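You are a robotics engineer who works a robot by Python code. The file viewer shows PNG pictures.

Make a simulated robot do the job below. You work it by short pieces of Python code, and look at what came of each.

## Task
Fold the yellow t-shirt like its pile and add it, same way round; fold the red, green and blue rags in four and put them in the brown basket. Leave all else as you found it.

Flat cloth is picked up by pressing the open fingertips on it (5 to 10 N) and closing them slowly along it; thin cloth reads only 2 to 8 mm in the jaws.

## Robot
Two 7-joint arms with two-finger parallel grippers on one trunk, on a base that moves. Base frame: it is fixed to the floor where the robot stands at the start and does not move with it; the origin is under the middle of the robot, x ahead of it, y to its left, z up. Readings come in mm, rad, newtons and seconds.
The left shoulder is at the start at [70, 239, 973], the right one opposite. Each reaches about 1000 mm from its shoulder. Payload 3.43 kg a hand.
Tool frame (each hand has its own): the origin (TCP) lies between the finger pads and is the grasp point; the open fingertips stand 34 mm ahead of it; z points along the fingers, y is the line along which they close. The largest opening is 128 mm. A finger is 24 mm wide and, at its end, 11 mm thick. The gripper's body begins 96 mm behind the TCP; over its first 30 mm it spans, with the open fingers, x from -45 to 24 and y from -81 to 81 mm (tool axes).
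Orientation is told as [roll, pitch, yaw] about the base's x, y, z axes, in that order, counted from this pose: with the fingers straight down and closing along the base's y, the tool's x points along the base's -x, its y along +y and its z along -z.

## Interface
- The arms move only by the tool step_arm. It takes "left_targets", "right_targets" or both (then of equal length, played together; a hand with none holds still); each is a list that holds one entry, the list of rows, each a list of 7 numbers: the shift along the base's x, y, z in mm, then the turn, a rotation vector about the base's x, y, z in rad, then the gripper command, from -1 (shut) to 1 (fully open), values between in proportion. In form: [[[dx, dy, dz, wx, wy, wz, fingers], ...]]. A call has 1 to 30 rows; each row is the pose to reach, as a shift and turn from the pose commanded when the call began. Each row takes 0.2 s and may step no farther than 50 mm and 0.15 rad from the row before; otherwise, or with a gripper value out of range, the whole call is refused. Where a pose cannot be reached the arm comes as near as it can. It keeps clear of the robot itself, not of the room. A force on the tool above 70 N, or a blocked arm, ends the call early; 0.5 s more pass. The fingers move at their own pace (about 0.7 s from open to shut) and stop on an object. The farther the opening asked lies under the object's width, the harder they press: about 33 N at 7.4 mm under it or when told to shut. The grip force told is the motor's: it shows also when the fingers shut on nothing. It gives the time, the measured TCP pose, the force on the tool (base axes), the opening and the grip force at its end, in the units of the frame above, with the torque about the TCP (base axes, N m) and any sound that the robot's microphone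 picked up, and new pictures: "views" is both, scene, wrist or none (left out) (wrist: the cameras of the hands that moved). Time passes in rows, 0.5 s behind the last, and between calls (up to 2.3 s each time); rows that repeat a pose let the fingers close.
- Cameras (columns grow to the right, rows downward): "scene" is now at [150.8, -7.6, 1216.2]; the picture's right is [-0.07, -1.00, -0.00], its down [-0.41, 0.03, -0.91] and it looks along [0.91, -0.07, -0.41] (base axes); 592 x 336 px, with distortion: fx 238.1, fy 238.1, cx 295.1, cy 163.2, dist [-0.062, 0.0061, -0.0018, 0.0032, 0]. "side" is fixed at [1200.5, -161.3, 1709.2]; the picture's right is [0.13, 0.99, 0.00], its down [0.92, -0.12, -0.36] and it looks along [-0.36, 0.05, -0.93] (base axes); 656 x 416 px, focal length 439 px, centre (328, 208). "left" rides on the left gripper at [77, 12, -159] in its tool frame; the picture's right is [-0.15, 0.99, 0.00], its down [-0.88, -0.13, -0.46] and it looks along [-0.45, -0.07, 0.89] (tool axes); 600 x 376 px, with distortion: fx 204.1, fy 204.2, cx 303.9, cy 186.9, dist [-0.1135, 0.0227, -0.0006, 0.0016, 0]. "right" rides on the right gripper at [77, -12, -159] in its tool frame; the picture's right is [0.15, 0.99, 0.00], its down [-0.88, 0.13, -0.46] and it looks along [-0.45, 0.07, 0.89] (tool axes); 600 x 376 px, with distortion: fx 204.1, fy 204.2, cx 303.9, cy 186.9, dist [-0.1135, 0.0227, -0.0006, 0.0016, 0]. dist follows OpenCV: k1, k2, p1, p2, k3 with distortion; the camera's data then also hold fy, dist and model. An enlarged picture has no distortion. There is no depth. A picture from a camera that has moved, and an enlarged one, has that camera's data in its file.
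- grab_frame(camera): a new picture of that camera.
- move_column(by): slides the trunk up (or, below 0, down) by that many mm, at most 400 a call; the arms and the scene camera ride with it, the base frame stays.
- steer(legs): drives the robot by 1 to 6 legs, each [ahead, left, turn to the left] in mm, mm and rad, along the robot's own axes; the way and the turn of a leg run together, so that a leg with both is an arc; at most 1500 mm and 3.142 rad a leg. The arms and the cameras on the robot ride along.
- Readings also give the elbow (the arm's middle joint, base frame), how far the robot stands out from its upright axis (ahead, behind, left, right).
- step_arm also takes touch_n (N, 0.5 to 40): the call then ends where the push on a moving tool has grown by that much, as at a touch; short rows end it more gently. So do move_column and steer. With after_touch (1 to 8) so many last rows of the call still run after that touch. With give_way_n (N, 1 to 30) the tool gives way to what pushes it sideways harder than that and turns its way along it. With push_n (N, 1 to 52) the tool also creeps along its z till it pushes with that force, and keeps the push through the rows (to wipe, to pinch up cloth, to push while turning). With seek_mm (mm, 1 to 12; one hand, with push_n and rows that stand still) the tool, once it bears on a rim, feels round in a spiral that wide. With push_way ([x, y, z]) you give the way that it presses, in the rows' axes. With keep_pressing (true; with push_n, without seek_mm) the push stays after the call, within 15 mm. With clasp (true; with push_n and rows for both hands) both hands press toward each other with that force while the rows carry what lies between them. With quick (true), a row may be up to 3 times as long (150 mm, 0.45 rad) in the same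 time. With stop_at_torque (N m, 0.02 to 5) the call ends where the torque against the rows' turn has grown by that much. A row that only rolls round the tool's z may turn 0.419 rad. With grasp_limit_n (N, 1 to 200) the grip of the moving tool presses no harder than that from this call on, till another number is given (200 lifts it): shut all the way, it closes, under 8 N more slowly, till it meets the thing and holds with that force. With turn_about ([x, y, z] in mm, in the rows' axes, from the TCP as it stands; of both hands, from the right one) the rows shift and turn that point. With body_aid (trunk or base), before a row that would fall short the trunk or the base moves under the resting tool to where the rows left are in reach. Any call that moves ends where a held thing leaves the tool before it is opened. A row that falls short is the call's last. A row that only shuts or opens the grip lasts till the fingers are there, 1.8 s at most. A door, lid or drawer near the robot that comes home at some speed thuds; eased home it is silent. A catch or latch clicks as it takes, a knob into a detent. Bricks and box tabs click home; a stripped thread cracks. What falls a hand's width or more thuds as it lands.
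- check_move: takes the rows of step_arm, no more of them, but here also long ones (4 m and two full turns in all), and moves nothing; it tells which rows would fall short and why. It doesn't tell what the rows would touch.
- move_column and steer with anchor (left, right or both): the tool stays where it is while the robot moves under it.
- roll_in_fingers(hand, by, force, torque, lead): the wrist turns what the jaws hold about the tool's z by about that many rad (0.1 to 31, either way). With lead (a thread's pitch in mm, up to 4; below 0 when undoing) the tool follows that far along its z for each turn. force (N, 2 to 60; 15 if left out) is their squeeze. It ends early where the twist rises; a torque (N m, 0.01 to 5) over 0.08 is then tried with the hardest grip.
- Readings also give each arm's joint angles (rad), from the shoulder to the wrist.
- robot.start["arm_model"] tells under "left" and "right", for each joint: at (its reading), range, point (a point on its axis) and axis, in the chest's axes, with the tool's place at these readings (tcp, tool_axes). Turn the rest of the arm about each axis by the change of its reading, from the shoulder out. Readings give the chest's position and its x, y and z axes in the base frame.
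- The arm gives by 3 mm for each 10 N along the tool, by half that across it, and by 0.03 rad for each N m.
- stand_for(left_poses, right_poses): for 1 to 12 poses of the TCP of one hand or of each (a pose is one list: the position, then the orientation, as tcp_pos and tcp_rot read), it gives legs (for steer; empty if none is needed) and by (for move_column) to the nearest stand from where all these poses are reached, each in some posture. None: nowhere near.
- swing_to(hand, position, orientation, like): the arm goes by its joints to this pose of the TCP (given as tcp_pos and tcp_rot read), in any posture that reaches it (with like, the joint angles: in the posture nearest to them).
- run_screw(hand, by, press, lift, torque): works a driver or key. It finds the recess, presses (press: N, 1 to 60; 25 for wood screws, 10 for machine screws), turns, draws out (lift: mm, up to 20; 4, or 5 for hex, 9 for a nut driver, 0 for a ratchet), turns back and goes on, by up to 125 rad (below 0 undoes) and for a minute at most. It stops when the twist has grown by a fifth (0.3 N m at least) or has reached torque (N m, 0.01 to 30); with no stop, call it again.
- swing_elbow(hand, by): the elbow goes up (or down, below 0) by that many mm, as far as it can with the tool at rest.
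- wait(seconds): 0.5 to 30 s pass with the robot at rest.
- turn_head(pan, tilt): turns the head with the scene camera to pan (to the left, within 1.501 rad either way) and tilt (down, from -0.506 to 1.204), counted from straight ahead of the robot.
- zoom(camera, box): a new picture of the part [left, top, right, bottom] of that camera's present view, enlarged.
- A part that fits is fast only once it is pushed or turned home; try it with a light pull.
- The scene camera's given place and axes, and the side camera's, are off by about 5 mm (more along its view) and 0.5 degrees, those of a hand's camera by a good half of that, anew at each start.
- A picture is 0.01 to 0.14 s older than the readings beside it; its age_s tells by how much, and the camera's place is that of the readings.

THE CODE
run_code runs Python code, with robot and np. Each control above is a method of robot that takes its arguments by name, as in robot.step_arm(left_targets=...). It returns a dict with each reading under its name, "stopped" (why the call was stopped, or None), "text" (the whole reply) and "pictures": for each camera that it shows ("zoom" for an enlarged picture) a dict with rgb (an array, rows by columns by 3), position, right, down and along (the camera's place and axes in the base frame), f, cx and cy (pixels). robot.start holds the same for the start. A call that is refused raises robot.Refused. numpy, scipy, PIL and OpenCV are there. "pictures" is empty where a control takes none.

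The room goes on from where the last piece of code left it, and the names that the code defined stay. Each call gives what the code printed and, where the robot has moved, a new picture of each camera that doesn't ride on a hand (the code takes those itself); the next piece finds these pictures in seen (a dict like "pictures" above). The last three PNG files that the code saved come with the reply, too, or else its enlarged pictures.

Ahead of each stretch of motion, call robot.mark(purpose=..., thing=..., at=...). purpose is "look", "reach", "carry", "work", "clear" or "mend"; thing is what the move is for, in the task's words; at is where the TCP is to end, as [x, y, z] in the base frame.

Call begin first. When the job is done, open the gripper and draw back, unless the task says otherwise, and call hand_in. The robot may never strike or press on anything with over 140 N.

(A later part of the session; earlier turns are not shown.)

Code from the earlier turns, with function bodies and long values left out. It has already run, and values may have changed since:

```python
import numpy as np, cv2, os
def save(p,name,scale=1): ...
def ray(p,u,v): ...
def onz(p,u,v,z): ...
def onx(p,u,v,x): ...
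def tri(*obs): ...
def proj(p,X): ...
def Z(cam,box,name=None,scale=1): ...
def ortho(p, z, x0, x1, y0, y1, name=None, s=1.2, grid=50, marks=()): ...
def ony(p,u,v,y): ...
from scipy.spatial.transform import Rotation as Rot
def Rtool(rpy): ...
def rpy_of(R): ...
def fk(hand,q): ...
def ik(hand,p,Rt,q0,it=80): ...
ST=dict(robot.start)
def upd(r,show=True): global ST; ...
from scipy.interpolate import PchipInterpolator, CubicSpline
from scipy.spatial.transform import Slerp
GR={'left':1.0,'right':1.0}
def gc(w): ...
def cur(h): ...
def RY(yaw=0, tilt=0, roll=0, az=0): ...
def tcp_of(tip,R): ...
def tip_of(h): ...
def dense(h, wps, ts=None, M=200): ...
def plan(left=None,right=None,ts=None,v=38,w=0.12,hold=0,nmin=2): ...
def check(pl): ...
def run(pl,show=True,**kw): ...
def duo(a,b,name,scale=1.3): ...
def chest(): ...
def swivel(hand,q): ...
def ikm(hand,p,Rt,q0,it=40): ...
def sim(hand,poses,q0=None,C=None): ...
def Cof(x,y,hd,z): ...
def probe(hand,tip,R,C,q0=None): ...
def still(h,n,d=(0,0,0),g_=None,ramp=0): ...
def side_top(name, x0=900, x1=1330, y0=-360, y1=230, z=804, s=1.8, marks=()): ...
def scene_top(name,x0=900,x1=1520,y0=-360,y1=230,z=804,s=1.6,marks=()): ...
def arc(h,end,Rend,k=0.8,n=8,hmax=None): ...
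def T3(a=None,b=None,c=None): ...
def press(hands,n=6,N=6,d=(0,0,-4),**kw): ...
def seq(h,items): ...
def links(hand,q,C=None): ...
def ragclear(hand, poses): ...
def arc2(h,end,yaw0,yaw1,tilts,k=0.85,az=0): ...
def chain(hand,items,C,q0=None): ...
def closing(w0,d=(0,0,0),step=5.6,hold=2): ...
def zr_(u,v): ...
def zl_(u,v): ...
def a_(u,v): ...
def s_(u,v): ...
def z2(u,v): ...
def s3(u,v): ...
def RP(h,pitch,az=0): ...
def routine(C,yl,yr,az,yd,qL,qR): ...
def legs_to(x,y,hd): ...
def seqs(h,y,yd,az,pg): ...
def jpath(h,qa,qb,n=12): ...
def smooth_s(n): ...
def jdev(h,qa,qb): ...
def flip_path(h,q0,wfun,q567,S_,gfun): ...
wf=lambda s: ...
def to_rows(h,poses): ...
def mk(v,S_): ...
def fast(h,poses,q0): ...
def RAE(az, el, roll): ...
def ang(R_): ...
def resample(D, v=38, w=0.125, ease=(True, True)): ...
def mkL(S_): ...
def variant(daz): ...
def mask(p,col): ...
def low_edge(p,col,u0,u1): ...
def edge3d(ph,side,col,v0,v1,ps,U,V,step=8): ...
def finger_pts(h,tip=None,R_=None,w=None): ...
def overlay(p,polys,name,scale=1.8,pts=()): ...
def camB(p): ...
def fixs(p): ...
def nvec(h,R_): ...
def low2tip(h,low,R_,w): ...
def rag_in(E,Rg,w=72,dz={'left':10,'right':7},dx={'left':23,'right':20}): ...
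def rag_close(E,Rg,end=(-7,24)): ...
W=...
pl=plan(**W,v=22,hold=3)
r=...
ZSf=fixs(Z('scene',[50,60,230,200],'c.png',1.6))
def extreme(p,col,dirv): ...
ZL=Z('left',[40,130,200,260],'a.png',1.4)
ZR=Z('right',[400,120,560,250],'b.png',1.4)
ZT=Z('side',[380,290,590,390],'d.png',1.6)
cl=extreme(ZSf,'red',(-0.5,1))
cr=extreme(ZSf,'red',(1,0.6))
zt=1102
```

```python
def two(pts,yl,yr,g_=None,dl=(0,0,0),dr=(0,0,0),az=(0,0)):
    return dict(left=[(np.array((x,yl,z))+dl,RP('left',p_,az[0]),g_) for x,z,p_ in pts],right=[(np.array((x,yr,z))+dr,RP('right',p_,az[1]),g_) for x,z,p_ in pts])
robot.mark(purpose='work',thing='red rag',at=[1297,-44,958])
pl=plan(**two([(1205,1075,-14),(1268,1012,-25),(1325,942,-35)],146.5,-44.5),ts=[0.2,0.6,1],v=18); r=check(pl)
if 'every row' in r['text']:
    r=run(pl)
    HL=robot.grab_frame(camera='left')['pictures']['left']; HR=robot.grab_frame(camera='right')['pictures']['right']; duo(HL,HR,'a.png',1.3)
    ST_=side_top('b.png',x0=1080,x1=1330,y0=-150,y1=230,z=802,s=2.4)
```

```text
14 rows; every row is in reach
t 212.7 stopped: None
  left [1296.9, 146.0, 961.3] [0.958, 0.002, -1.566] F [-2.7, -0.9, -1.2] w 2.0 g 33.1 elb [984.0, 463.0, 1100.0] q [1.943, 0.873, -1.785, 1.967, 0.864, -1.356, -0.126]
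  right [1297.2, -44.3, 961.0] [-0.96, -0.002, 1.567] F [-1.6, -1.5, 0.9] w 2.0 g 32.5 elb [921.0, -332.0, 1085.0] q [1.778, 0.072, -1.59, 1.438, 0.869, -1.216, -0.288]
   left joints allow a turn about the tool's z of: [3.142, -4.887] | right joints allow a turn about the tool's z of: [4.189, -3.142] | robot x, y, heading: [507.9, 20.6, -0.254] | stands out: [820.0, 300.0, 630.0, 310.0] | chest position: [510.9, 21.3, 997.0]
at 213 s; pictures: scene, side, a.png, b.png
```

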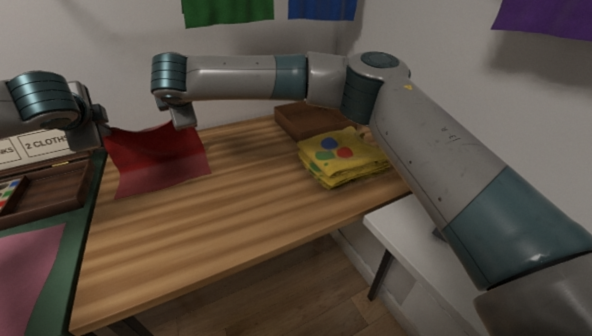

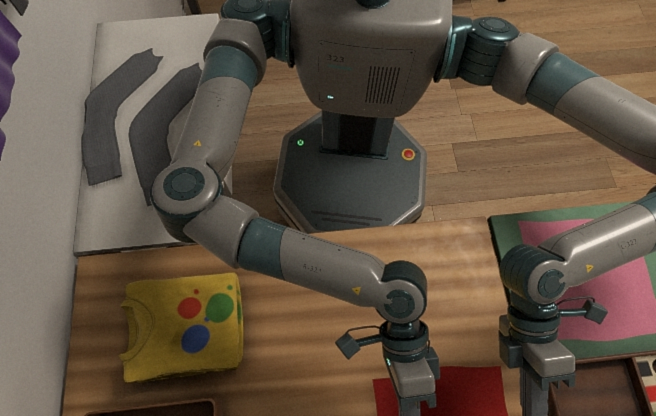

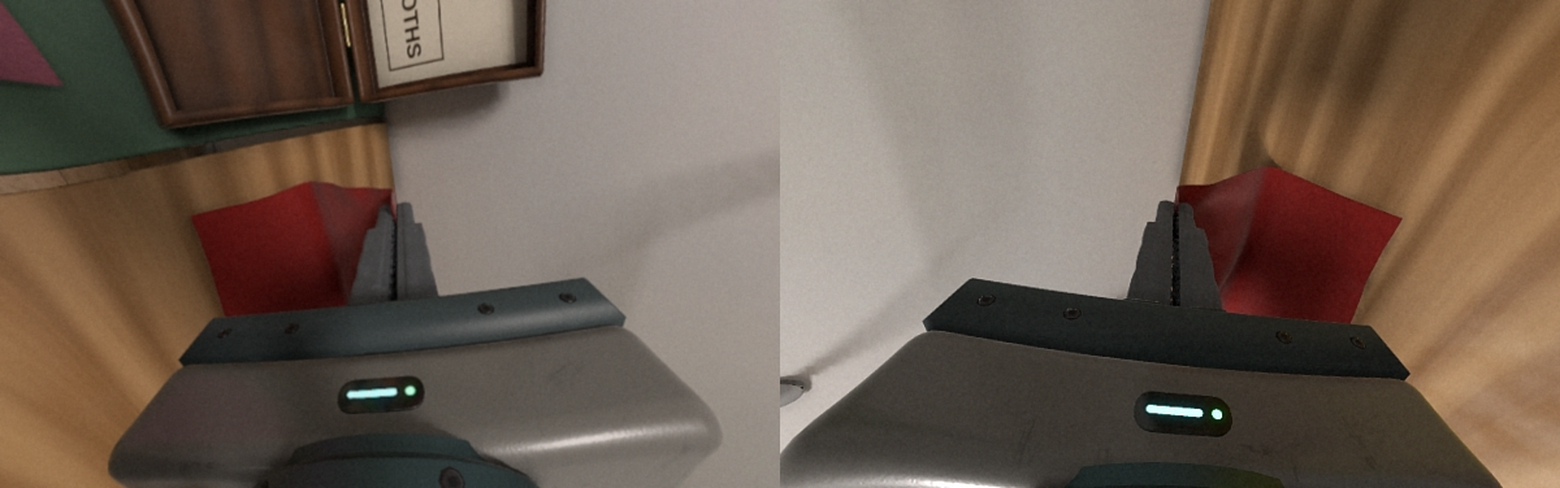

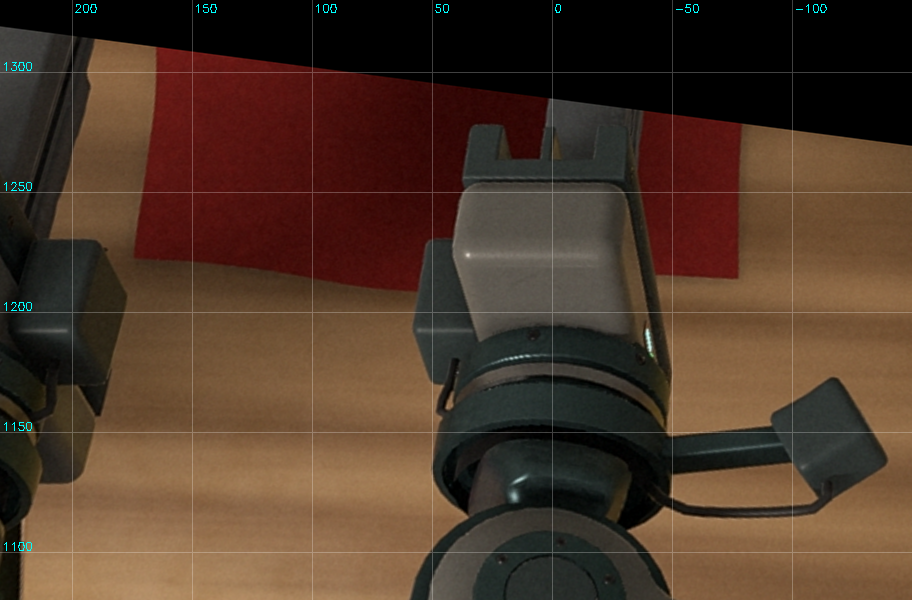

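```python
cL=onz(HL,192/1.3,214/1.3,802); cR=onz(HR,1401/1.3-600,218/1.3,802); print(cL.round(),cR.round())
xl=(cL[0]+1222)/2+30; xr=(cR[0]+1214)/2+26
W={'left':[((1328,146,900),RP('left',-37),None),((1296,145,850),RP('left',-39),None),((xl,144.5,814),RP('left',-40),None)],
   'right':[((1325,-46,900),RP('right',-37),None),((1290,-48,850),RP('right',-39),None),((xr,-50,814),RP('right',-40),None)]}
pl=plan(**W,ts=[0.27,0.63,1],v=16); r=check(pl)
o=sim('right',pl['right']); print(o[-1][3].round(),o[-1][0].round(2))
if 'every row' in r['text']:
    r=run(pl)
    HL=robot.grab_frame(camera='left')['pictures']['left']; HR=robot.grab_frame(camera='right')['pictures']['right']
    duo(Z('left',[200,90,410,260]),Z('right',[200,90,410,260]),'a.png',1.3)
    ST_=side_top('b.png',x0=1150,x1=1330,y0=-150,y1=230,z=802,s=2.4)
    ZSf=fixs(Z('scene',[80,110,250,220],'c.png',1.6))
```

```text
[1230.  174.  802.] [1215.  -77.  802.]
13 rows; every row is in reach
[ 920. -367. 1023.] [ 1.64  0.16 -1.68  1.74  0.74 -1.31 -0.07]
t 216.0 stopped: None
  left [1230.5, 144.7, 835.8] [0.873, -0.002, -1.571] F [-2.7, -0.9, -0.9] w 2.0 g 33.6 elb [988.0, 473.0, 1050.0] q [1.787, 0.908, -1.871, 2.175, 0.716, -1.398, 0.094]
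  right [1214.5, -50.0, 835.7] [-0.873, 0.007, 1.574] F [-1.1, -0.4, 0.0] w 2.0 g 32.5 elb [919.0, -367.0, 1031.0] q [1.658, 0.152, -1.698, 1.749, 0.75, -1.309, -0.059]
   left joints allow a turn about the tool's z of: [3.491, -4.887] | right joints allow a turn about the tool's z of: [4.189, -3.665] | robot x, y, heading: [507.9, 20.6, -0.254] | stands out: [740.0, 300.0, 640.0, 330.0] | chest position: [510.5, 21.2, 996.9]
at 216 s; pictures: scene, side, a.png, b.png, c.png
```

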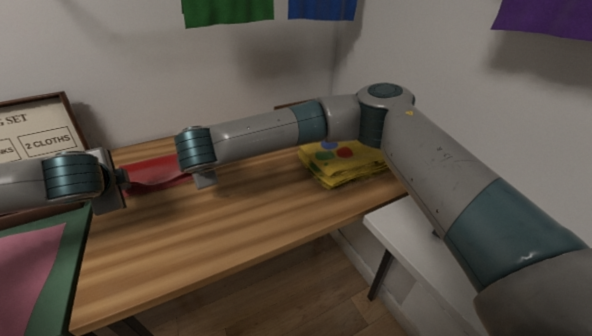

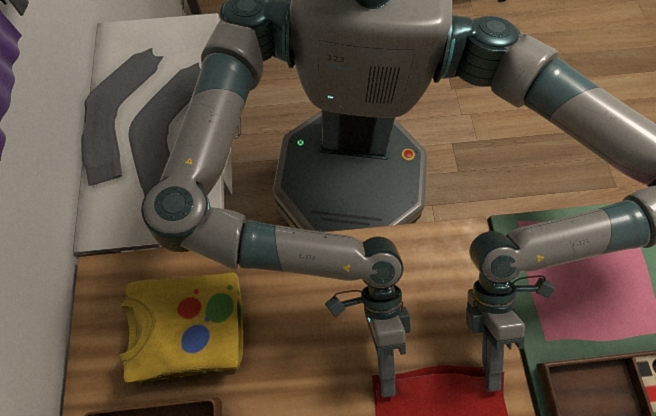

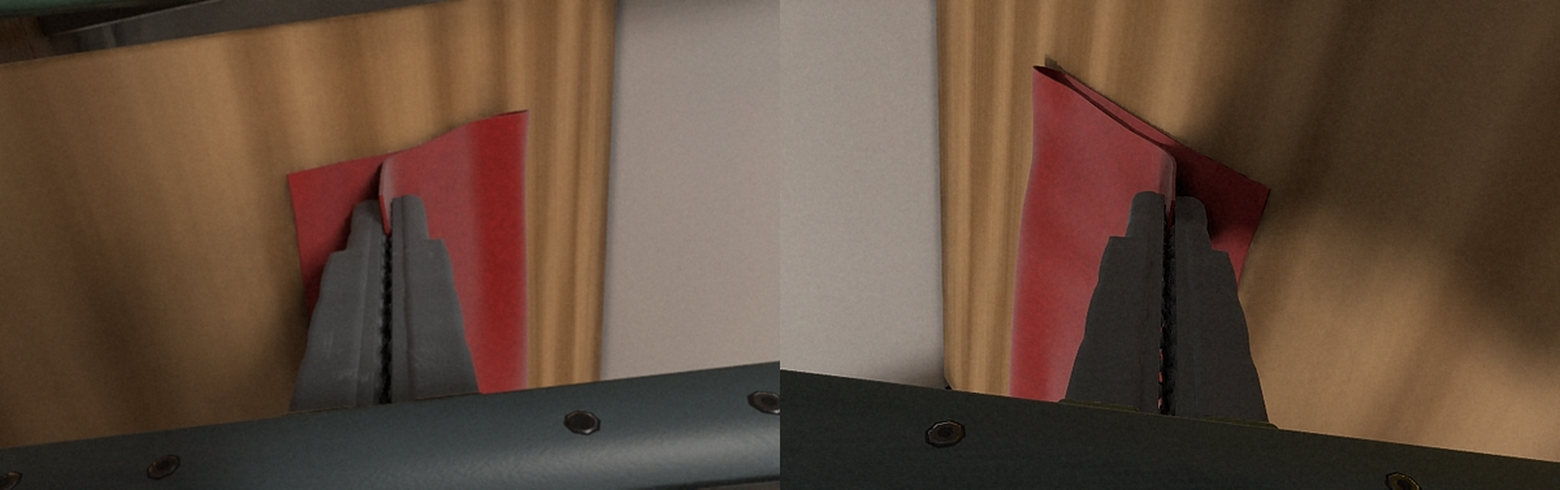

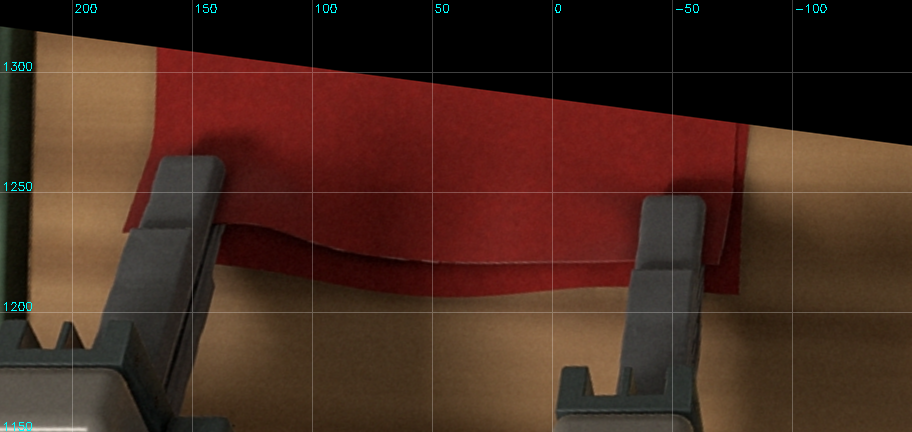

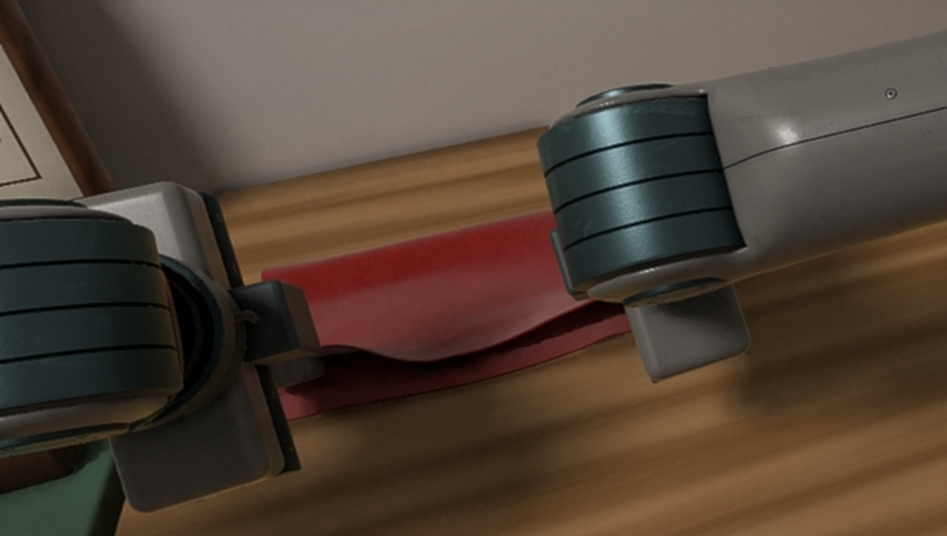

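```python
def RB(tilt,roll,yaw=0):
    # fingers down, closing along y; wrist leans toward the robot by tilt and toward +y by roll
    return (Rot.from_euler('z',yaw,degrees=True)*Rot.from_euler('x',-roll,degrees=True)).as_matrix()@RY(0,tilt)
print(RB(20,25)[:,2].round(2))
def cyc(yc):
    return [('hover',(1270,yc,860),RB(20,0)),('pinch',(1288,yc,803),RB(20,0)),('lift',(1290,yc-60,980),RB(20,0)),('rim',(1320,-400,1000),RB(20,15)),('touch',(1320,-560,925),RB(20,20)),('laid',(1320,-430,822),RB(20,30)),('up',(1250,-370,1000),RB(35,20))]
def take(h,y,az,yd,via=()):
    return [('pre',(1275,y+20,1125),RP(h,35,az)),('grasp',(1335,y,1185),RP(h,35,az)),*via,('off',(1180,yd,1100),RP(h,-8,0)),('mid',(1325,yd,942),RP(h,-35,0)),('end',(1245,yd,814),RP(h,-40,0))]
for st in ((555,25,-0.3,997),(570,40,-0.45,997)):
    C=Cof(*st); print(st)
    chain('right',cyc(47)+take('right',-328,-12,-200)+cyc(-105)+take('right',-610,-25,-230),C)
    chain('left',[('wait',(1200,250,1000),RP('left',0))]+take('left',-128,-12,-8)+take('left',-412,-25,-38),C)
```

```text
[ 0.34 -0.4  -0.85]
(555, 25, -0.3, 997)
    r hover 0 0.0 [ 977. -219. 1060.] [ 1.71 -0.23 -1.44  1.07  1.35 -1.54  1.  ]
    r pinch 0 0.0 [ 979. -212. 1040.] [ 1.67 -0.25 -1.56  1.02  1.38 -1.41  0.99]
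    r lift 0 0.0 [ 953. -231. 1152.] [ 1.94 -0.19 -1.51  0.89  1.62 -1.55  0.8 ]
    r rim 0 0.0 [ 910. -404. 1151.] [ 1.94  0.23 -1.64  0.82  1.49 -1.56  0.22]
    r touch 0 0.0 [ 895. -459. 1102.] [ 1.83  0.37 -1.7   0.72  1.41 -1.4  -0.01]
    r laid 0 0.0 [ 918. -437. 1069.] [ 1.76  0.3  -1.83  1.13  1.2  -1.41  0.49]
    r up 0 0.0 [ 836. -505. 1155.] [ 1.99  0.52 -1.65  1.59  1.29 -1.45  0.66]
    r pre 0 0.0 [ 868. -483. 1130.] [ 1.95  0.43 -2.17  1.88 -0.44 -1.61  0.74]
    r grasp 0 0.0 [ 870. -468. 1151.] [ 2.    0.4  -2.14  1.65 -0.38 -1.38  0.79]
    r off 0 0.0 [ 766. -472. 1275.] [ 2.39  0.48 -2.09  2.28  0.5  -1.15  0.45]
    r mid 0 0.0 [ 869. -411. 1219.] [ 2.16  0.26 -2.17  1.69  1.03 -0.73 -0.03]
    r end 0 0.0 [ 882. -449. 1156.] [ 2.    0.34 -2.17  1.96  0.76 -0.9   0.2 ]
    r hover 0 0.0 [ 940. -344. 1137.] [ 1.92  0.07 -1.81  1.31  1.68 -1.25  0.94]
    r pinch 0 0.0 [ 953. -336. 1102.] [ 1.83  0.05 -1.85  1.27  1.63 -1.18  0.93]
    r lift 0 0.0 [ 919. -349. 1181.] [ 2.02  0.1  -1.73  1.08  1.8  -1.41  0.68]
    r rim 0 0.0 [ 903. -397. 1173.] [ 2.01  0.22 -1.85  0.82  1.67 -1.47  0.22]
    r touch 0 0.0 [ 892. -454. 1121.] [ 1.9   0.35 -1.91  0.72  1.59 -1.32  0.  ]
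    r laid 0 0.0 [ 917. -422. 1105.] [ 1.86  0.26 -2.05  1.13  1.37 -1.28  0.53]
    r up 0 0.0 [ 819. -490. 1204.] [ 2.15  0.49 -1.9   1.59  1.42 -1.28  0.7 ]
    r pre 0 0.0 [ 772. -580. 1094.] [ 1.92  0.76 -2.17  1.61 -0.51 -1.28  0.94]
    r grasp 0 0.0 [ 808. -549. 1113.] [ 1.94  0.64 -2.14  1.33 -0.45 -1.08  0.98]
    r off 0 0.0 [ 748. -495. 1267.] [ 2.4   0.55 -2.13  2.28  0.46 -1.09  0.43]
    r mid 0 0.0 [ 860. -434. 1212.] [ 2.15  0.32 -2.17  1.69  1.03 -0.71 -0.09]
    r end 0 0.0 [ 867. -474. 1148.] [ 1.99  0.41 -2.17  1.96  0.75 -0.87  0.14]
    l wait 109 0.26 [ 919.  597. 1026.] [ 1.93  1.38 -1.96  2.49  0.01 -1.67  0.07]
    l pre 0 0.0 [1115.  279.  929.] [ 1.38  0.48 -1.41  2.03 -0.71 -1.5  -0.27]
    l grasp 0 0.0 [1121.  260.  970.] [ 1.48  0.44 -1.36  1.82 -0.6  -1.34 -0.22]
    l off 0 0.0 [981. -22. 807.] [ 0.99 -0.35 -0.35  2.38 -0.83 -1.98 -1.69]
    l mid 0 0.0 [1004.   35.  777.] [ 0.93 -0.22 -0.11  1.96 -0.5  -1.96 -1.48]
    l end 0 0.0 [914.  50. 678.] [ 0.61 -0.24 -0.2   2.17 -0.55 -1.97 -1.44]
    l pre 0 0.0 [1066.   48.  894.] [ 1.29 -0.09 -1.21  1.36 -0.83 -1.04 -0.34]
    l grasp 0 0.0 [1073.   33. 1011.] [ 1.59 -0.11 -1.47  1.07 -0.61 -1.01 -0.04]
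    l off 0 0.0 [978. -25. 806.] [ 0.99 -0.36 -0.42  2.32 -0.85 -1.97 -1.61]
    l mid 0 0.0 [1006.   34.  781.] [ 0.95 -0.22 -0.18  1.9  -0.49 -1.96 -1.39]
    l end 0 0.0 [919.  48. 683.] [ 0.63 -0.24 -0.28  2.12 -0.55 -1.97 -1.35]
(570, 40, -0.45, 997)
    r hover 0 0.0 [ 952. -202. 1073.] [ 1.76 -0.38 -1.49  0.99  1.43 -1.47  0.93]
    r pinch 17 0.02 [ 956. -201. 1046.] [ 1.69 -0.38 -1.58  0.92  1.43 -1.37  0.9 ]
    r lift 0 0.0 [ 929. -203. 1156.] [ 1.98 -0.35 -1.54  0.77  1.7  -1.5   0.69]
    r rim 0 0.0 [ 903. -351. 1151.] [ 1.94  0.   -1.67  0.58  1.57 -1.51  0.07]
    r touch 0 0.0 [ 910. -380. 1095.] [ 1.81  0.06 -1.72  0.32  1.51 -1.34 -0.24]
    r laid 0 0.0 [ 905. -400. 1075.] [ 1.77  0.1  -1.89  0.98  1.29 -1.32  0.41]
    r up 0 0.0 [ 812. -476. 1175.] [ 2.02  0.36 -1.71  1.49  1.36 -1.33  0.61]
    r pre 0 0.0 [ 847. -458. 1138.] [ 1.95  0.27 -2.18  1.8  -0.42 -1.56  0.83]
    r grasp 0 0.0 [ 852. -440. 1157.] [ 1.99  0.23 -2.14  1.56 -0.37 -1.33  0.88]
    r off 0 0.0 [ 732. -437. 1297.] [ 2.42  0.35 -2.12  2.22  0.43 -1.02  0.56]
    r mid 0 0.0 [ 849. -381. 1225.] [ 2.17  0.11 -2.17  1.6   1.09 -0.62 -0.07]
    r end 0 0.0 [ 859. -425. 1165.] [ 2.01  0.19 -2.17  1.88  0.77 -0.8   0.19]
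    r hover 0 0.0 [ 920. -323. 1132.] [ 1.9  -0.07 -1.77  1.22  1.7  -1.24  0.85]
    r pinch 0 0.0 [ 937. -323. 1065.] [ 1.73 -0.09 -1.67  1.17  1.51 -1.29  0.84]
    r lift 0 0.0 [ 912. -326. 1152.] [ 1.94 -0.06 -1.54  0.96  1.68 -1.5   0.59]
    r rim 0 0.0 [ 904. -352. 1150.] [ 1.94  0.   -1.66  0.58  1.55 -1.51  0.07]
    r touch 0 0.0 [ 910. -380. 1095.] [ 1.8   0.06 -1.7   0.32  1.5  -1.35 -0.24]
    r laid 0 0.0 [ 905. -401. 1072.] [ 1.76  0.1  -1.87  0.98  1.27 -1.33  0.4 ]
    r up 0 0.0 [ 813. -478. 1170.] [ 2.01  0.36 -1.69  1.49  1.35 -1.35  0.6 ]
    r pre 0 0.0 [ 765. -550. 1100.] [ 1.89  0.57 -2.17  1.5  -0.5  -1.23  1.03]
    r grasp 0 0.0 [ 804. -515. 1114.] [ 1.91  0.44 -2.14  1.19 -0.45 -1.02  1.08]
    r off 0 0.0 [ 717. -460. 1289.] [ 2.42  0.41 -2.15  2.21  0.4  -0.97  0.54]
    r mid 0 0.0 [ 840. -403. 1219.] [ 2.15  0.16 -2.17  1.6   1.1  -0.6  -0.13]
    r end 0 0.0 [ 845. -449. 1158.] [ 2.    0.25 -2.17  1.88  0.77 -0.77  0.13]
    l wait 175 0.44 [924. 612. 977.] [ 2.15  1.66 -2.11  2.49  0.02 -1.74 -0.06]
    l pre 0 0.0 [1140.  252.  851.] [ 1.13  0.55 -1.1   2.16 -0.78 -1.44 -0.53]
    l grasp 0 0.0 [1155.  235.  896.] [ 1.26  0.52 -1.05  1.97 -0.66 -1.31 -0.5 ]
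    l off 0 0.0 [981. -77. 814.] [ 1.   -0.38 -0.27  2.48 -1.   -1.96 -1.87]
    l mid 0 0.0 [1001.  -31.  775.] [ 0.92 -0.28  0.09  2.1  -0.7  -1.95 -1.71]
    l end 0 0.0 [913.   4. 674.] [ 0.58 -0.29 -0.05  2.3  -0.69 -1.96 -1.6 ]
    l pre 0 0.0 [1075.   21.  827.] [ 1.11 -0.03 -0.93  1.51 -0.91 -0.96 -0.6 ]
    l grasp 0 0.0 [1101.   12.  913.] [ 1.33 -0.02 -1.    1.26 -0.81 -0.91 -0.45]
    l off 0 0.0 [977. -77. 808.] [ 0.99 -0.38 -0.34  2.41 -1.01 -1.95 -1.78]
    l mid 0 0.0 [1000.  -31.  775.] [ 0.92 -0.28  0.02  2.04 -0.7  -1.94 -1.62]
    l end 0 0.0 [913.   1. 676.] [ 0.59 -0.29 -0.12  2.24 -0.71 -1.96 -1.52]
at 216 s; pictures: none, as the robot has not moved
```

```python
def release_pts(h,back=4,w=26):
    t=tip_of(h); R_=cur(h)[1]; n_=nvec(h,R_); a=t+[-back,0,-1]
    return [(a+n_*3,R_,8),(a+n_*9,R_,20),(a+n_*(w/2-1)+[-3,0,0],R_,w),(a+n_*(w/2-1)+[-14,0,0],R_,w+2),(a+n_*(w/2-1)+[-30,0,2],R_,w+2)]
def from_pose(h,start,wps,ts=None,M=120):
    # dense path that begins at start=(tip,R,width)
    P=[np.array(start[0],float)]+[np.array(w_[0],float) for w_ in wps]; Rs=[start[1]]+[w_[1] for w_ in wps]; G=[gc(start[2])]
    for w_ in wps: G.append(G[-1] if w_[2] is None else gc(w_[2]))
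    t=np.linspace(0,1,len(P)) if ts is None else np.r_[0,ts]; s=np.linspace(0,1,M)
    PP=PchipInterpolator(t,np.array(P))(s); RR=Slerp(t,Rot.from_matrix(np.array(Rs)))(s).as_matrix()
    return list(zip(PP-34*RR[:,:,2],RR,np.interp(s,t,G)))
def report(pl,q0=None,C=None):
    for h in pl:
        o=sim(h,pl[h],None if q0 is None else q0[h],C); E_=np.array([a[3] for a in o])
        print(h,len(o),'err',round(max(a[1] for a in o)),'elbow z',int(E_[:,2].min()),int(E_[:,2].max()),'y',int(E_[:,1].min()),int(E_[:,1].max()),'end',o[-1][3].round(),o[-1][0].round(2))
ST2=(565,25,-0.28); bx,by,h0=ST['robot x, y, heading']
Rb=Rot.from_euler('z',h0-ST2[2]).as_matrix()
def before(p,R_): return Rb@(np.array(p,float)-[ST2[0],ST2[1],0])+[bx,by,0],Rb@R_
rel={h:release_pts(h) for h in('left','right')}
pr,Rr=before((1268,47,868),RB(20,0))
D={'left':from_pose('left',rel['left'][-1],[(rel['left'][-1][0]+[-14,8,35],RP('left',-40),None),((1200,225,975),RP('left',-42),40)],ts=[0.25,1]),
   'right':from_pose('right',rel['right'][-1],[(rel['right'][-1][0]+[-14,0,30],RP('right',-43),None),(pr,Rr,38)],ts=[0.15,1])}
p2=resample(D,v=30,ease=(False,True)); pl={h:seq(h,rel[h])+p2[h] for h in rel}
report(pl); r=check(pl)
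if 'every row' in r['text']:
    robot.mark(purpose='clear',thing='red rag',at=tcp_of(pr,Rr).round().tolist())
    r=run(pl)
    HR=robot.grab_frame(camera='right')['pictures']['right']; save(HR,'a.png',1.6)
    scene_top('c.png',x0=1120,x1=1450,y0=-150,y1=230,s=2)
```

```text
left 20 err 0 elbow z 1048 1105 y 472 547 end [ 911.  547. 1105.] [ 2.11  1.11 -1.73  2.25  1.14 -1.52 -0.2 ]
right 20 err 0 elbow z 1030 1073 y -374 -223 end [ 937. -223. 1073.] [ 1.75 -0.18 -1.47  1.15  1.4  -1.53  1.06]
20 rows; every row is in reach
t 220.5 stopped: None
  left [1174.0, 224.8, 997.5] [0.838, 0.002, -1.574] F [-1.9, -1.1, -1.8] w 38.4 g 0.0 elb [909.0, 547.0, 1106.0] q [2.115, 1.117, -1.714, 2.26, 1.147, -1.524, -0.202]
  right [1198.5, 60.6, 900.2] [0.002, -0.347, 0.025] F [-0.5, 0.3, 0.1] w 38.4 g 0.1 elb [942.0, -218.0, 1027.0] q [1.616, -0.206, -1.248, 1.168, 1.175, -1.7, 1.023]
   left joints allow a turn about the tool's z of: [2.793, -3.316] | right joints allow a turn about the tool's z of: [2.269, -4.014] | robot x, y, heading: [507.9, 20.6, -0.254] | stands out: [690.0, 300.0, 680.0, 310.0] | chest position: [510.4, 22.1, 997.2]
at 221 s; pictures: scene, side, a.png, c.png
```

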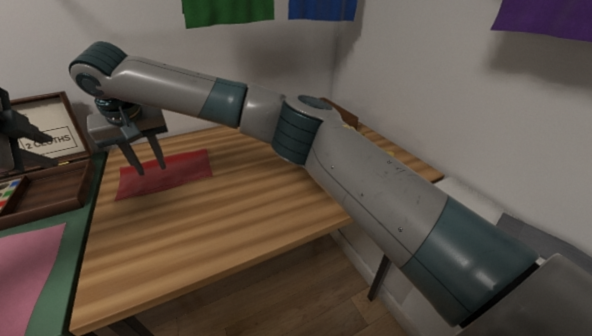

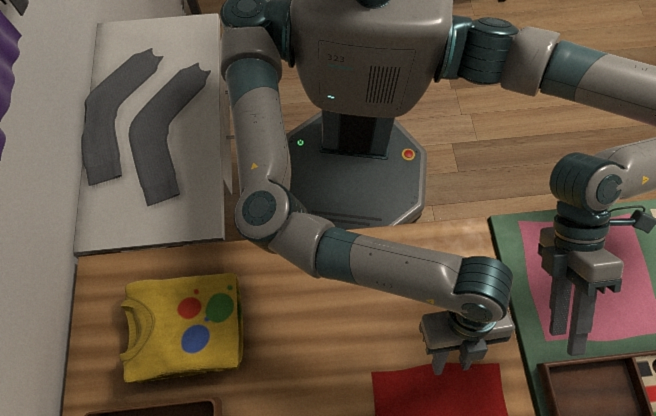

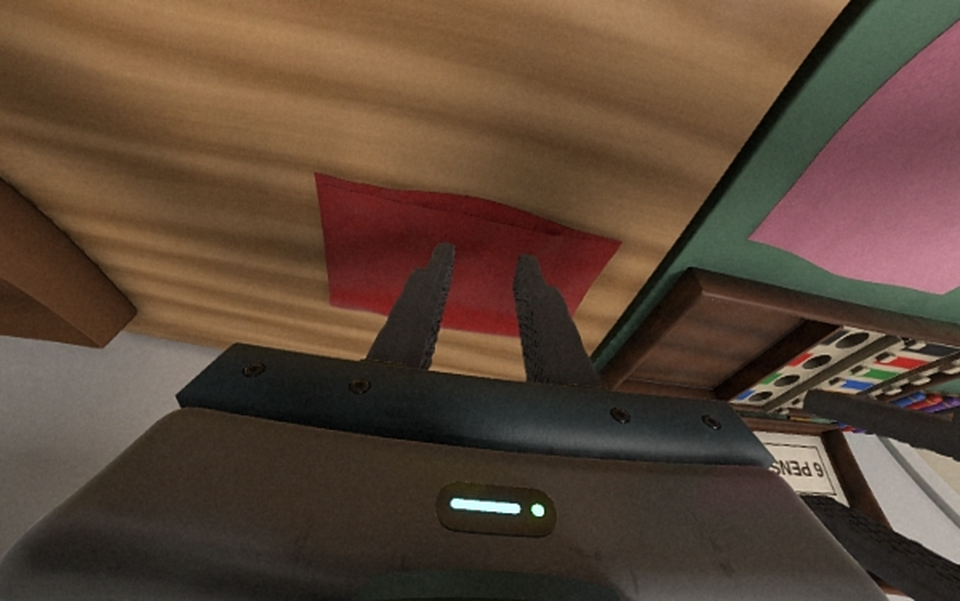

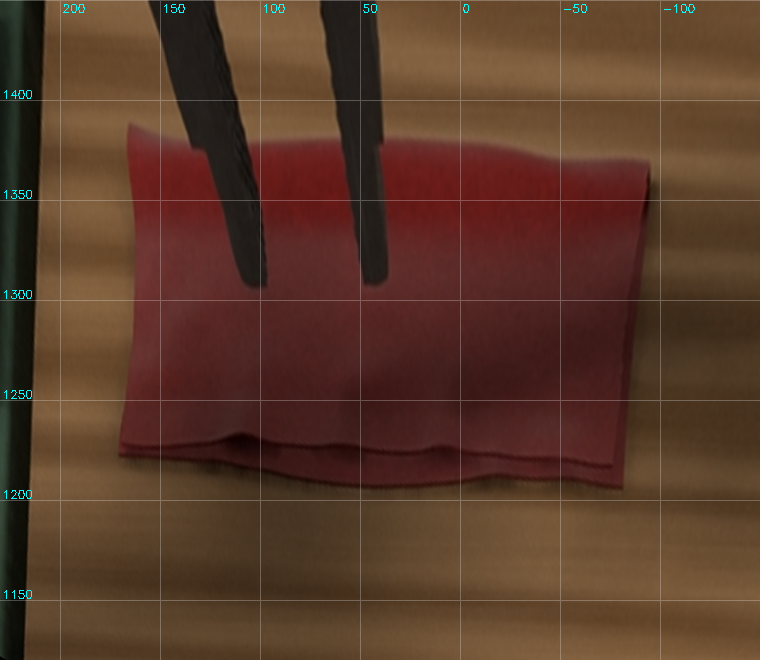

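```python
robot.mark(purpose='reach',thing='red rag',at=[1276,45,835])
r=upd(robot.steer(legs=legs_to(*ST2)))
HR=robot.grab_frame(camera='right')['pictures']['right']; ortho(HR,804,1150,1420,-140,230,'a.png',s=2.4)
ST_=side_top('b.png',x0=1150,x1=1330,y0=-150,y1=230,z=802,s=2.4)
```

```text
t 222.2 stopped: None
  left [1235.9, 212.8, 998.4] [0.84, 0.002, -1.599] F [-2.1, -0.2, -1.7] w 38.4 g 0.1 elb [979.0, 542.0, 1106.0] q [2.117, 1.117, -1.712, 2.26, 1.148, -1.525, -0.202]
  right [1256.2, 48.0, 900.6] [0.002, -0.349, 0.0] F [-0.3, 0.3, 0.1] w 38.4 g 0.2 elb [994.0, -224.0, 1027.0] q [1.616, -0.204, -1.248, 1.171, 1.175, -1.698, 1.023]
   robot x, y, heading: [562.6, 24.4, -0.278] | stands out: [690.0, 300.0, 680.0, 310.0] | chest position: [567.5, 26.9, 997.2]
at 222 s; pictures: scene, side, a.png, b.png
```

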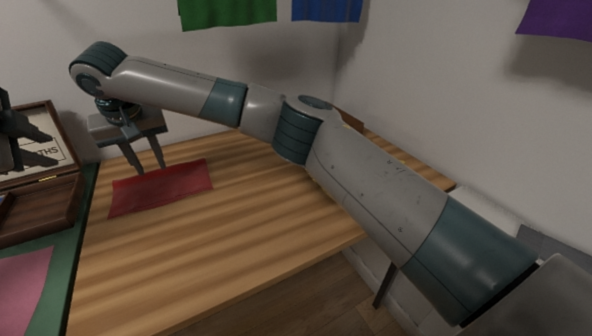

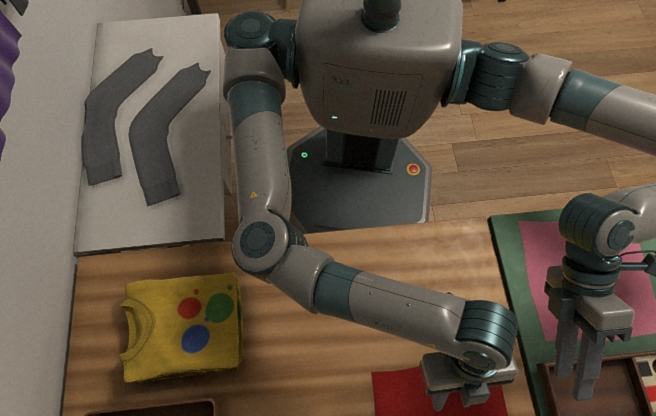

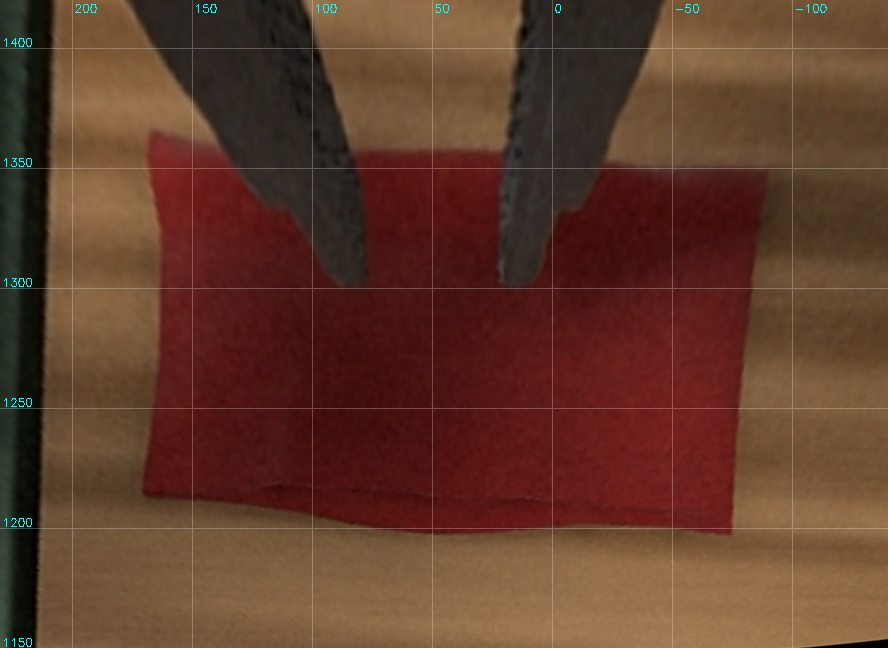

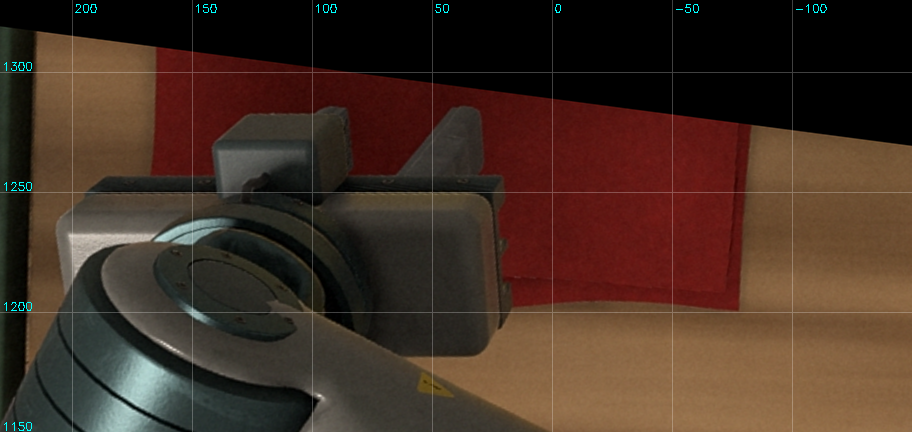

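```python
def mid_pinch(x,y,yaw,w=46,tilt=20,N=8,via=()):
    R_=RB(tilt,0,yaw); zc=802.3+12*np.sin(np.radians(tilt))
    pl=plan(right=[*via,((x,y,zc+6),R_,w)],v=22); report(pl); run(pl,show=False)
    press(['right'],n=5,N=N)
    r=upd(robot.step_arm(right_targets=[closing(w)],push_n=N,push_way=[0,0,-1])); GR['right']=-1.0
    print('tip',tip_of('right').round(1))
mid_pinch(1283,42,-3.5)
HR=robot.grab_frame(camera='right')['pictures']['right']; save(HR,'a.png',1.6)
ZS=Z('scene',[80,120,250,240],'c.png',1.6)
```

```text
right 5 err 0 elbow z 1040 1047 y -227 -225 end [ 993. -225. 1040.] [ 1.67 -0.19 -1.52  1.12  1.33 -1.48  1.1 ]
t 224.9 stopped: None
  left [1236.0, 213.0, 998.0] [0.84, 0.0, -1.599] F [-2.8, 0.1, -1.4] w 38.4 g 0.0 elb [979.0, 542.0, 1106.0] q [2.115, 1.117, -1.714, 2.26, 1.147, -1.524, -0.202]
  right [1271.7, 42.8, 837.9] [0.0, -0.351, -0.063] F [1.7, -0.3, 8.6] w 45.2 g 0.1 elb [994.0, -221.0, 988.0] q [1.527, -0.211, -1.299, 1.14, 1.094, -1.639, 1.059]
   right joints allow a turn about the tool's z of: [2.094, -4.014] | robot x, y, heading: [562.6, 24.5, -0.276] | stands out: [700.0, 300.0, 680.0, 310.0] | chest position: [567.0, 26.9, 997.2]
t 228.3 stopped: None
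  left [1235.8, 213.1, 998.4] [0.84, 0.0, -1.599] F [-2.9, 0.1, -1.2] w 38.4 g 0.0 elb [979.0, 542.0, 1106.0] q [2.115, 1.117, -1.714, 2.26, 1.147, -1.524, -0.202]
  right [1271.5, 43.2, 838.0] [0.003, -0.347, -0.061] F [-0.4, 0.6, 8.1] w 8.2 g 22.9 elb [994.0, -222.0, 988.0] q [1.525, -0.209, -1.293, 1.138, 1.096, -1.639, 1.056]
   right joints allow a turn about the tool's z of: [2.094, -4.014] | robot x, y, heading: [562.6, 24.5, -0.276] | stands out: [700.0, 300.0, 680.0, 310.0] | chest position: [566.9, 27.0, 997.2]
tip [1283.    42.6  806. ]
at 228 s; pictures: scene, side, a.png, c.png
```

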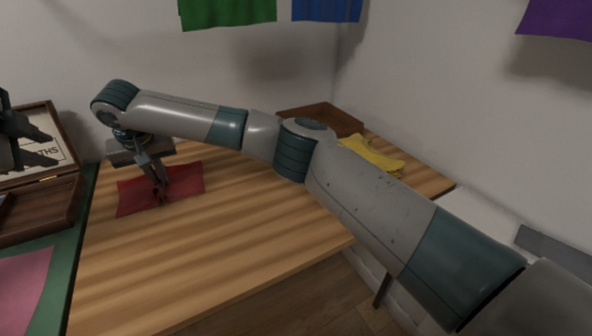

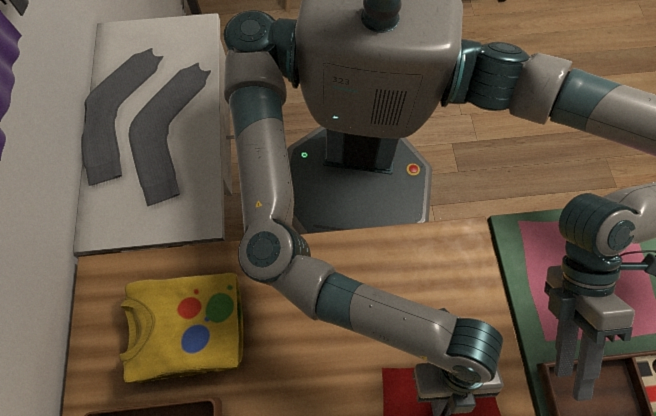

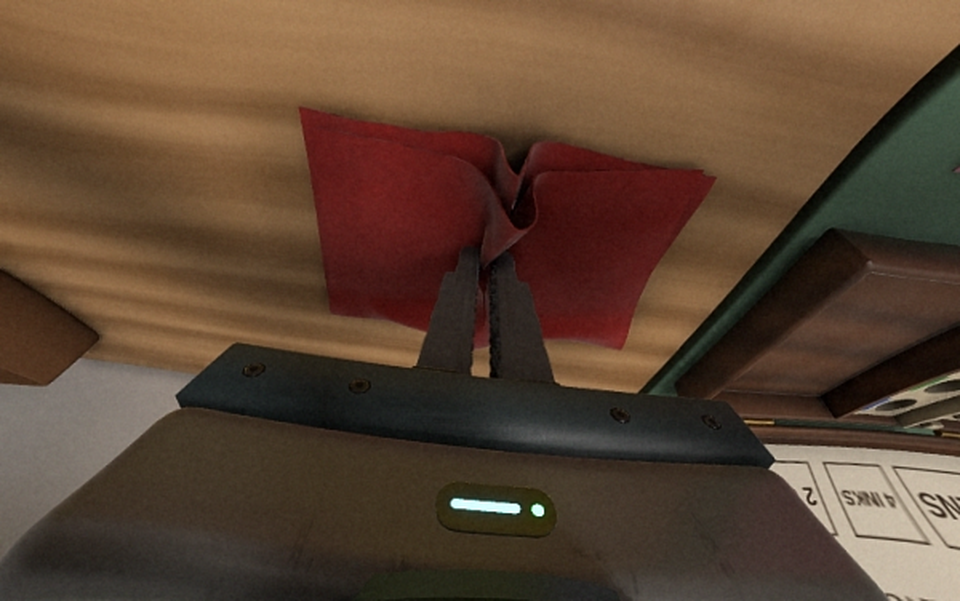

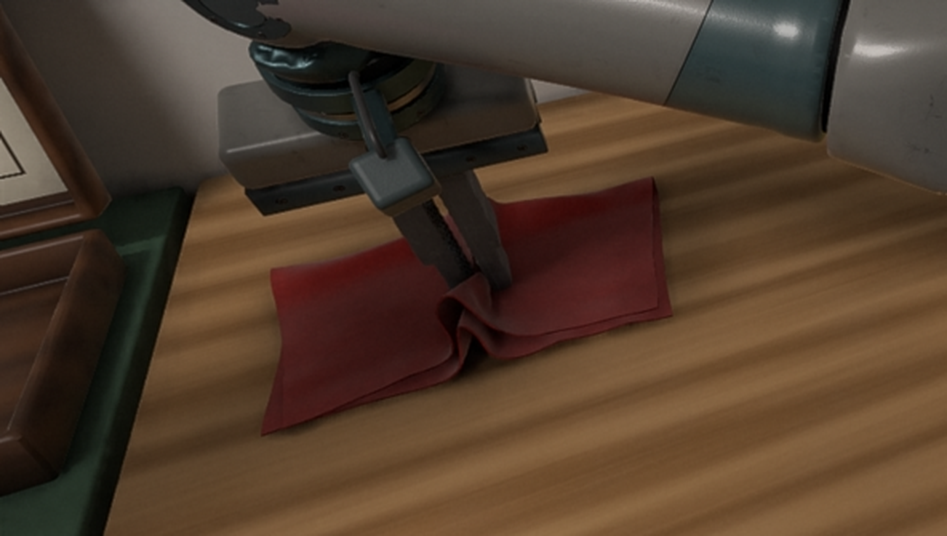

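```python
robot.mark(purpose='carry',thing='red rag',at=[1278,-150,1020])
pl=plan(right=[((1283,40,880),RB(20,0,-3.5),None),((1286,0,960),RB(20,0,-3),None),((1290,-150,990),RB(20,3,-2),None)],v=24)
pl['right']=[(cur('right')[0]+[0,0,1],cur('right')[1],-1.0)]+pl['right']
report(pl); r=check(pl)
if 'every row' in r['text']:
    r=run(pl)
    HR=robot.grab_frame(camera='right')['pictures']['right']; save(HR,'a.png',1.6)
    HL=robot.grab_frame(camera='left')['pictures']['left']; save(HL,'b.png',1.6)
    u_,v_=proj(robot.grab_frame(camera='scene')['pictures']['scene'],(1290,-150,930)); ZS=Z('scene',[int(u_-70),int(v_-50),int(u_+70),int(v_+50)],'c.png',1.6)
```

```text
right 17 err 0 elbow z 1002 1151 y -340 -218 end [ 948. -341. 1151.] [ 1.93  0.1  -1.49  1.12  1.56 -1.61  0.77]
17 rows; every row is in reach
t 232.2 stopped: None
  left [1236.2, 213.0, 998.0] [0.84, 0.0, -1.599] F [-2.6, -0.3, -1.3] w 38.4 g 0.1 elb [978.0, 542.0, 1106.0] q [2.115, 1.119, -1.714, 2.26, 1.147, -1.524, -0.204]
  right [1278.6, -148.3, 1018.0] [-0.056, -0.353, -0.016] F [0.1, 1.1, -0.4] w 8.2 g 22.5 elb [965.0, -341.0, 1100.0] q [1.784, 0.077, -1.204, 1.152, 1.306, -1.798, 0.77]
   right joints allow a turn about the tool's z of: [2.269, -3.665] | robot x, y, heading: [562.5, 24.5, -0.276] | stands out: [760.0, 300.0, 680.0, 320.0] | chest position: [567.7, 26.2, 997.2]
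at 233 s; pictures: scene, side, a.png, b.png, c.png
```

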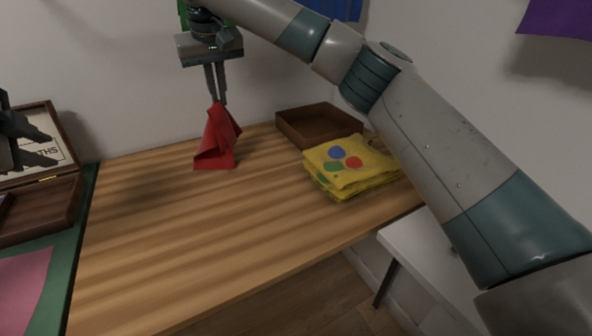

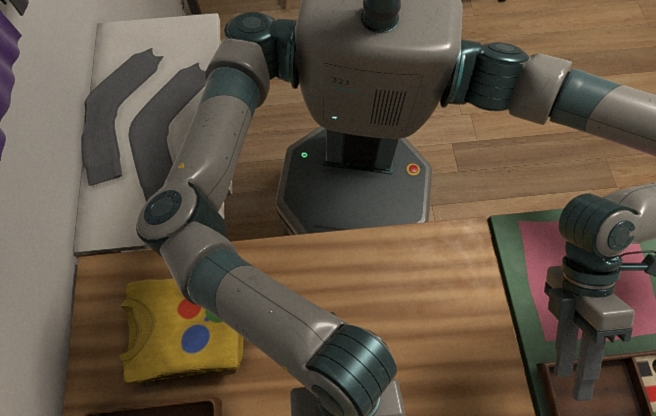

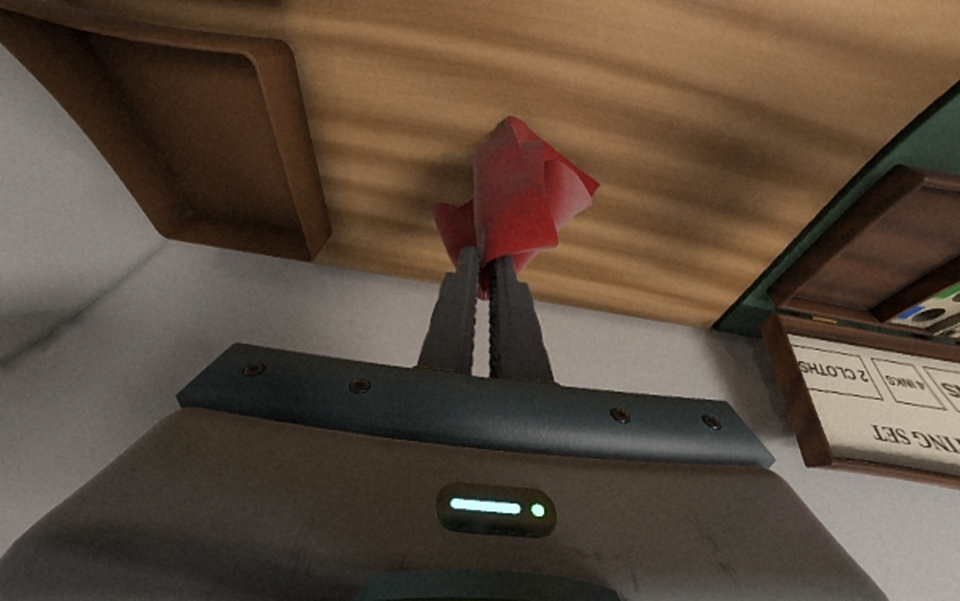

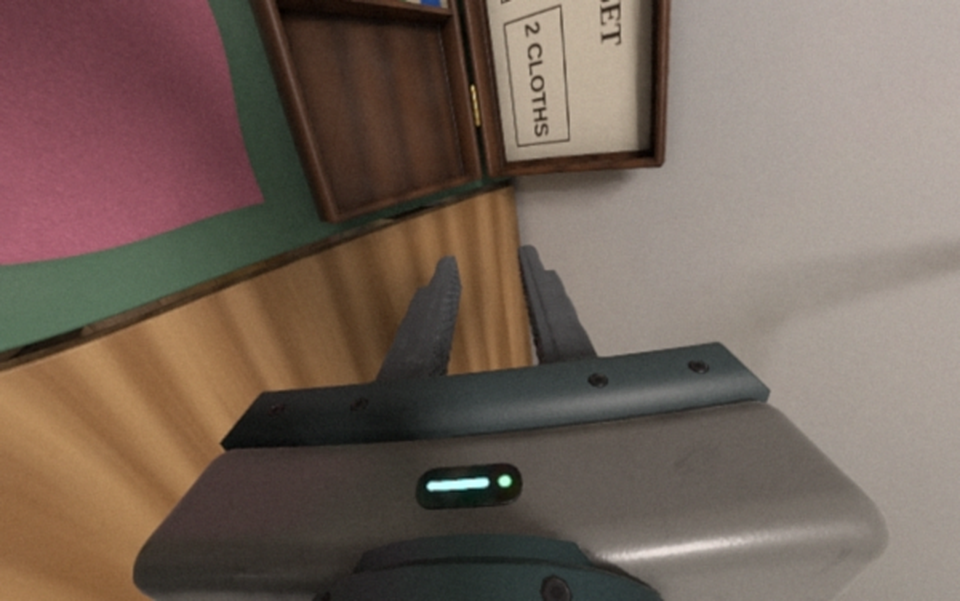

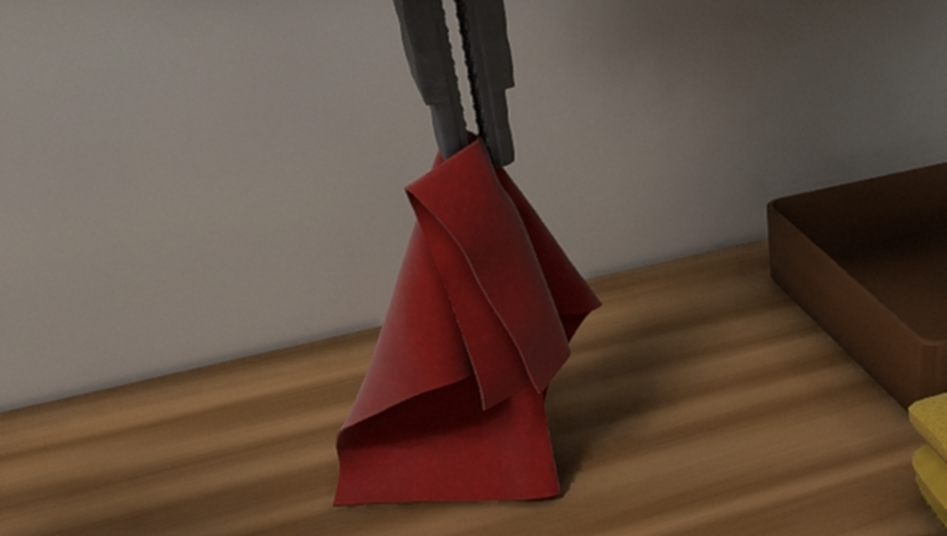

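```python
ZS=fixs(Z('scene',[165,85,275,185],'a.png',2)); ZR=Z('right',[250,55,400,200],'b.png',1.8)
ZL=Z('left',[150,150,450,376],'c.png',1.4)
print(tip_of('right'))
for z_ in (802,830,860): print(z_,proj(ZS,(1290,-100,z_))*2)
```

```text
[1290.30391401 -150.39052721  986.14645871]
802 [558.65822182 548.66390155]
830 [545.7450895  497.39774894]
860 [531.18492709 439.5927571 ]
at 233 s; pictures: a.png, b.png, c.png
```

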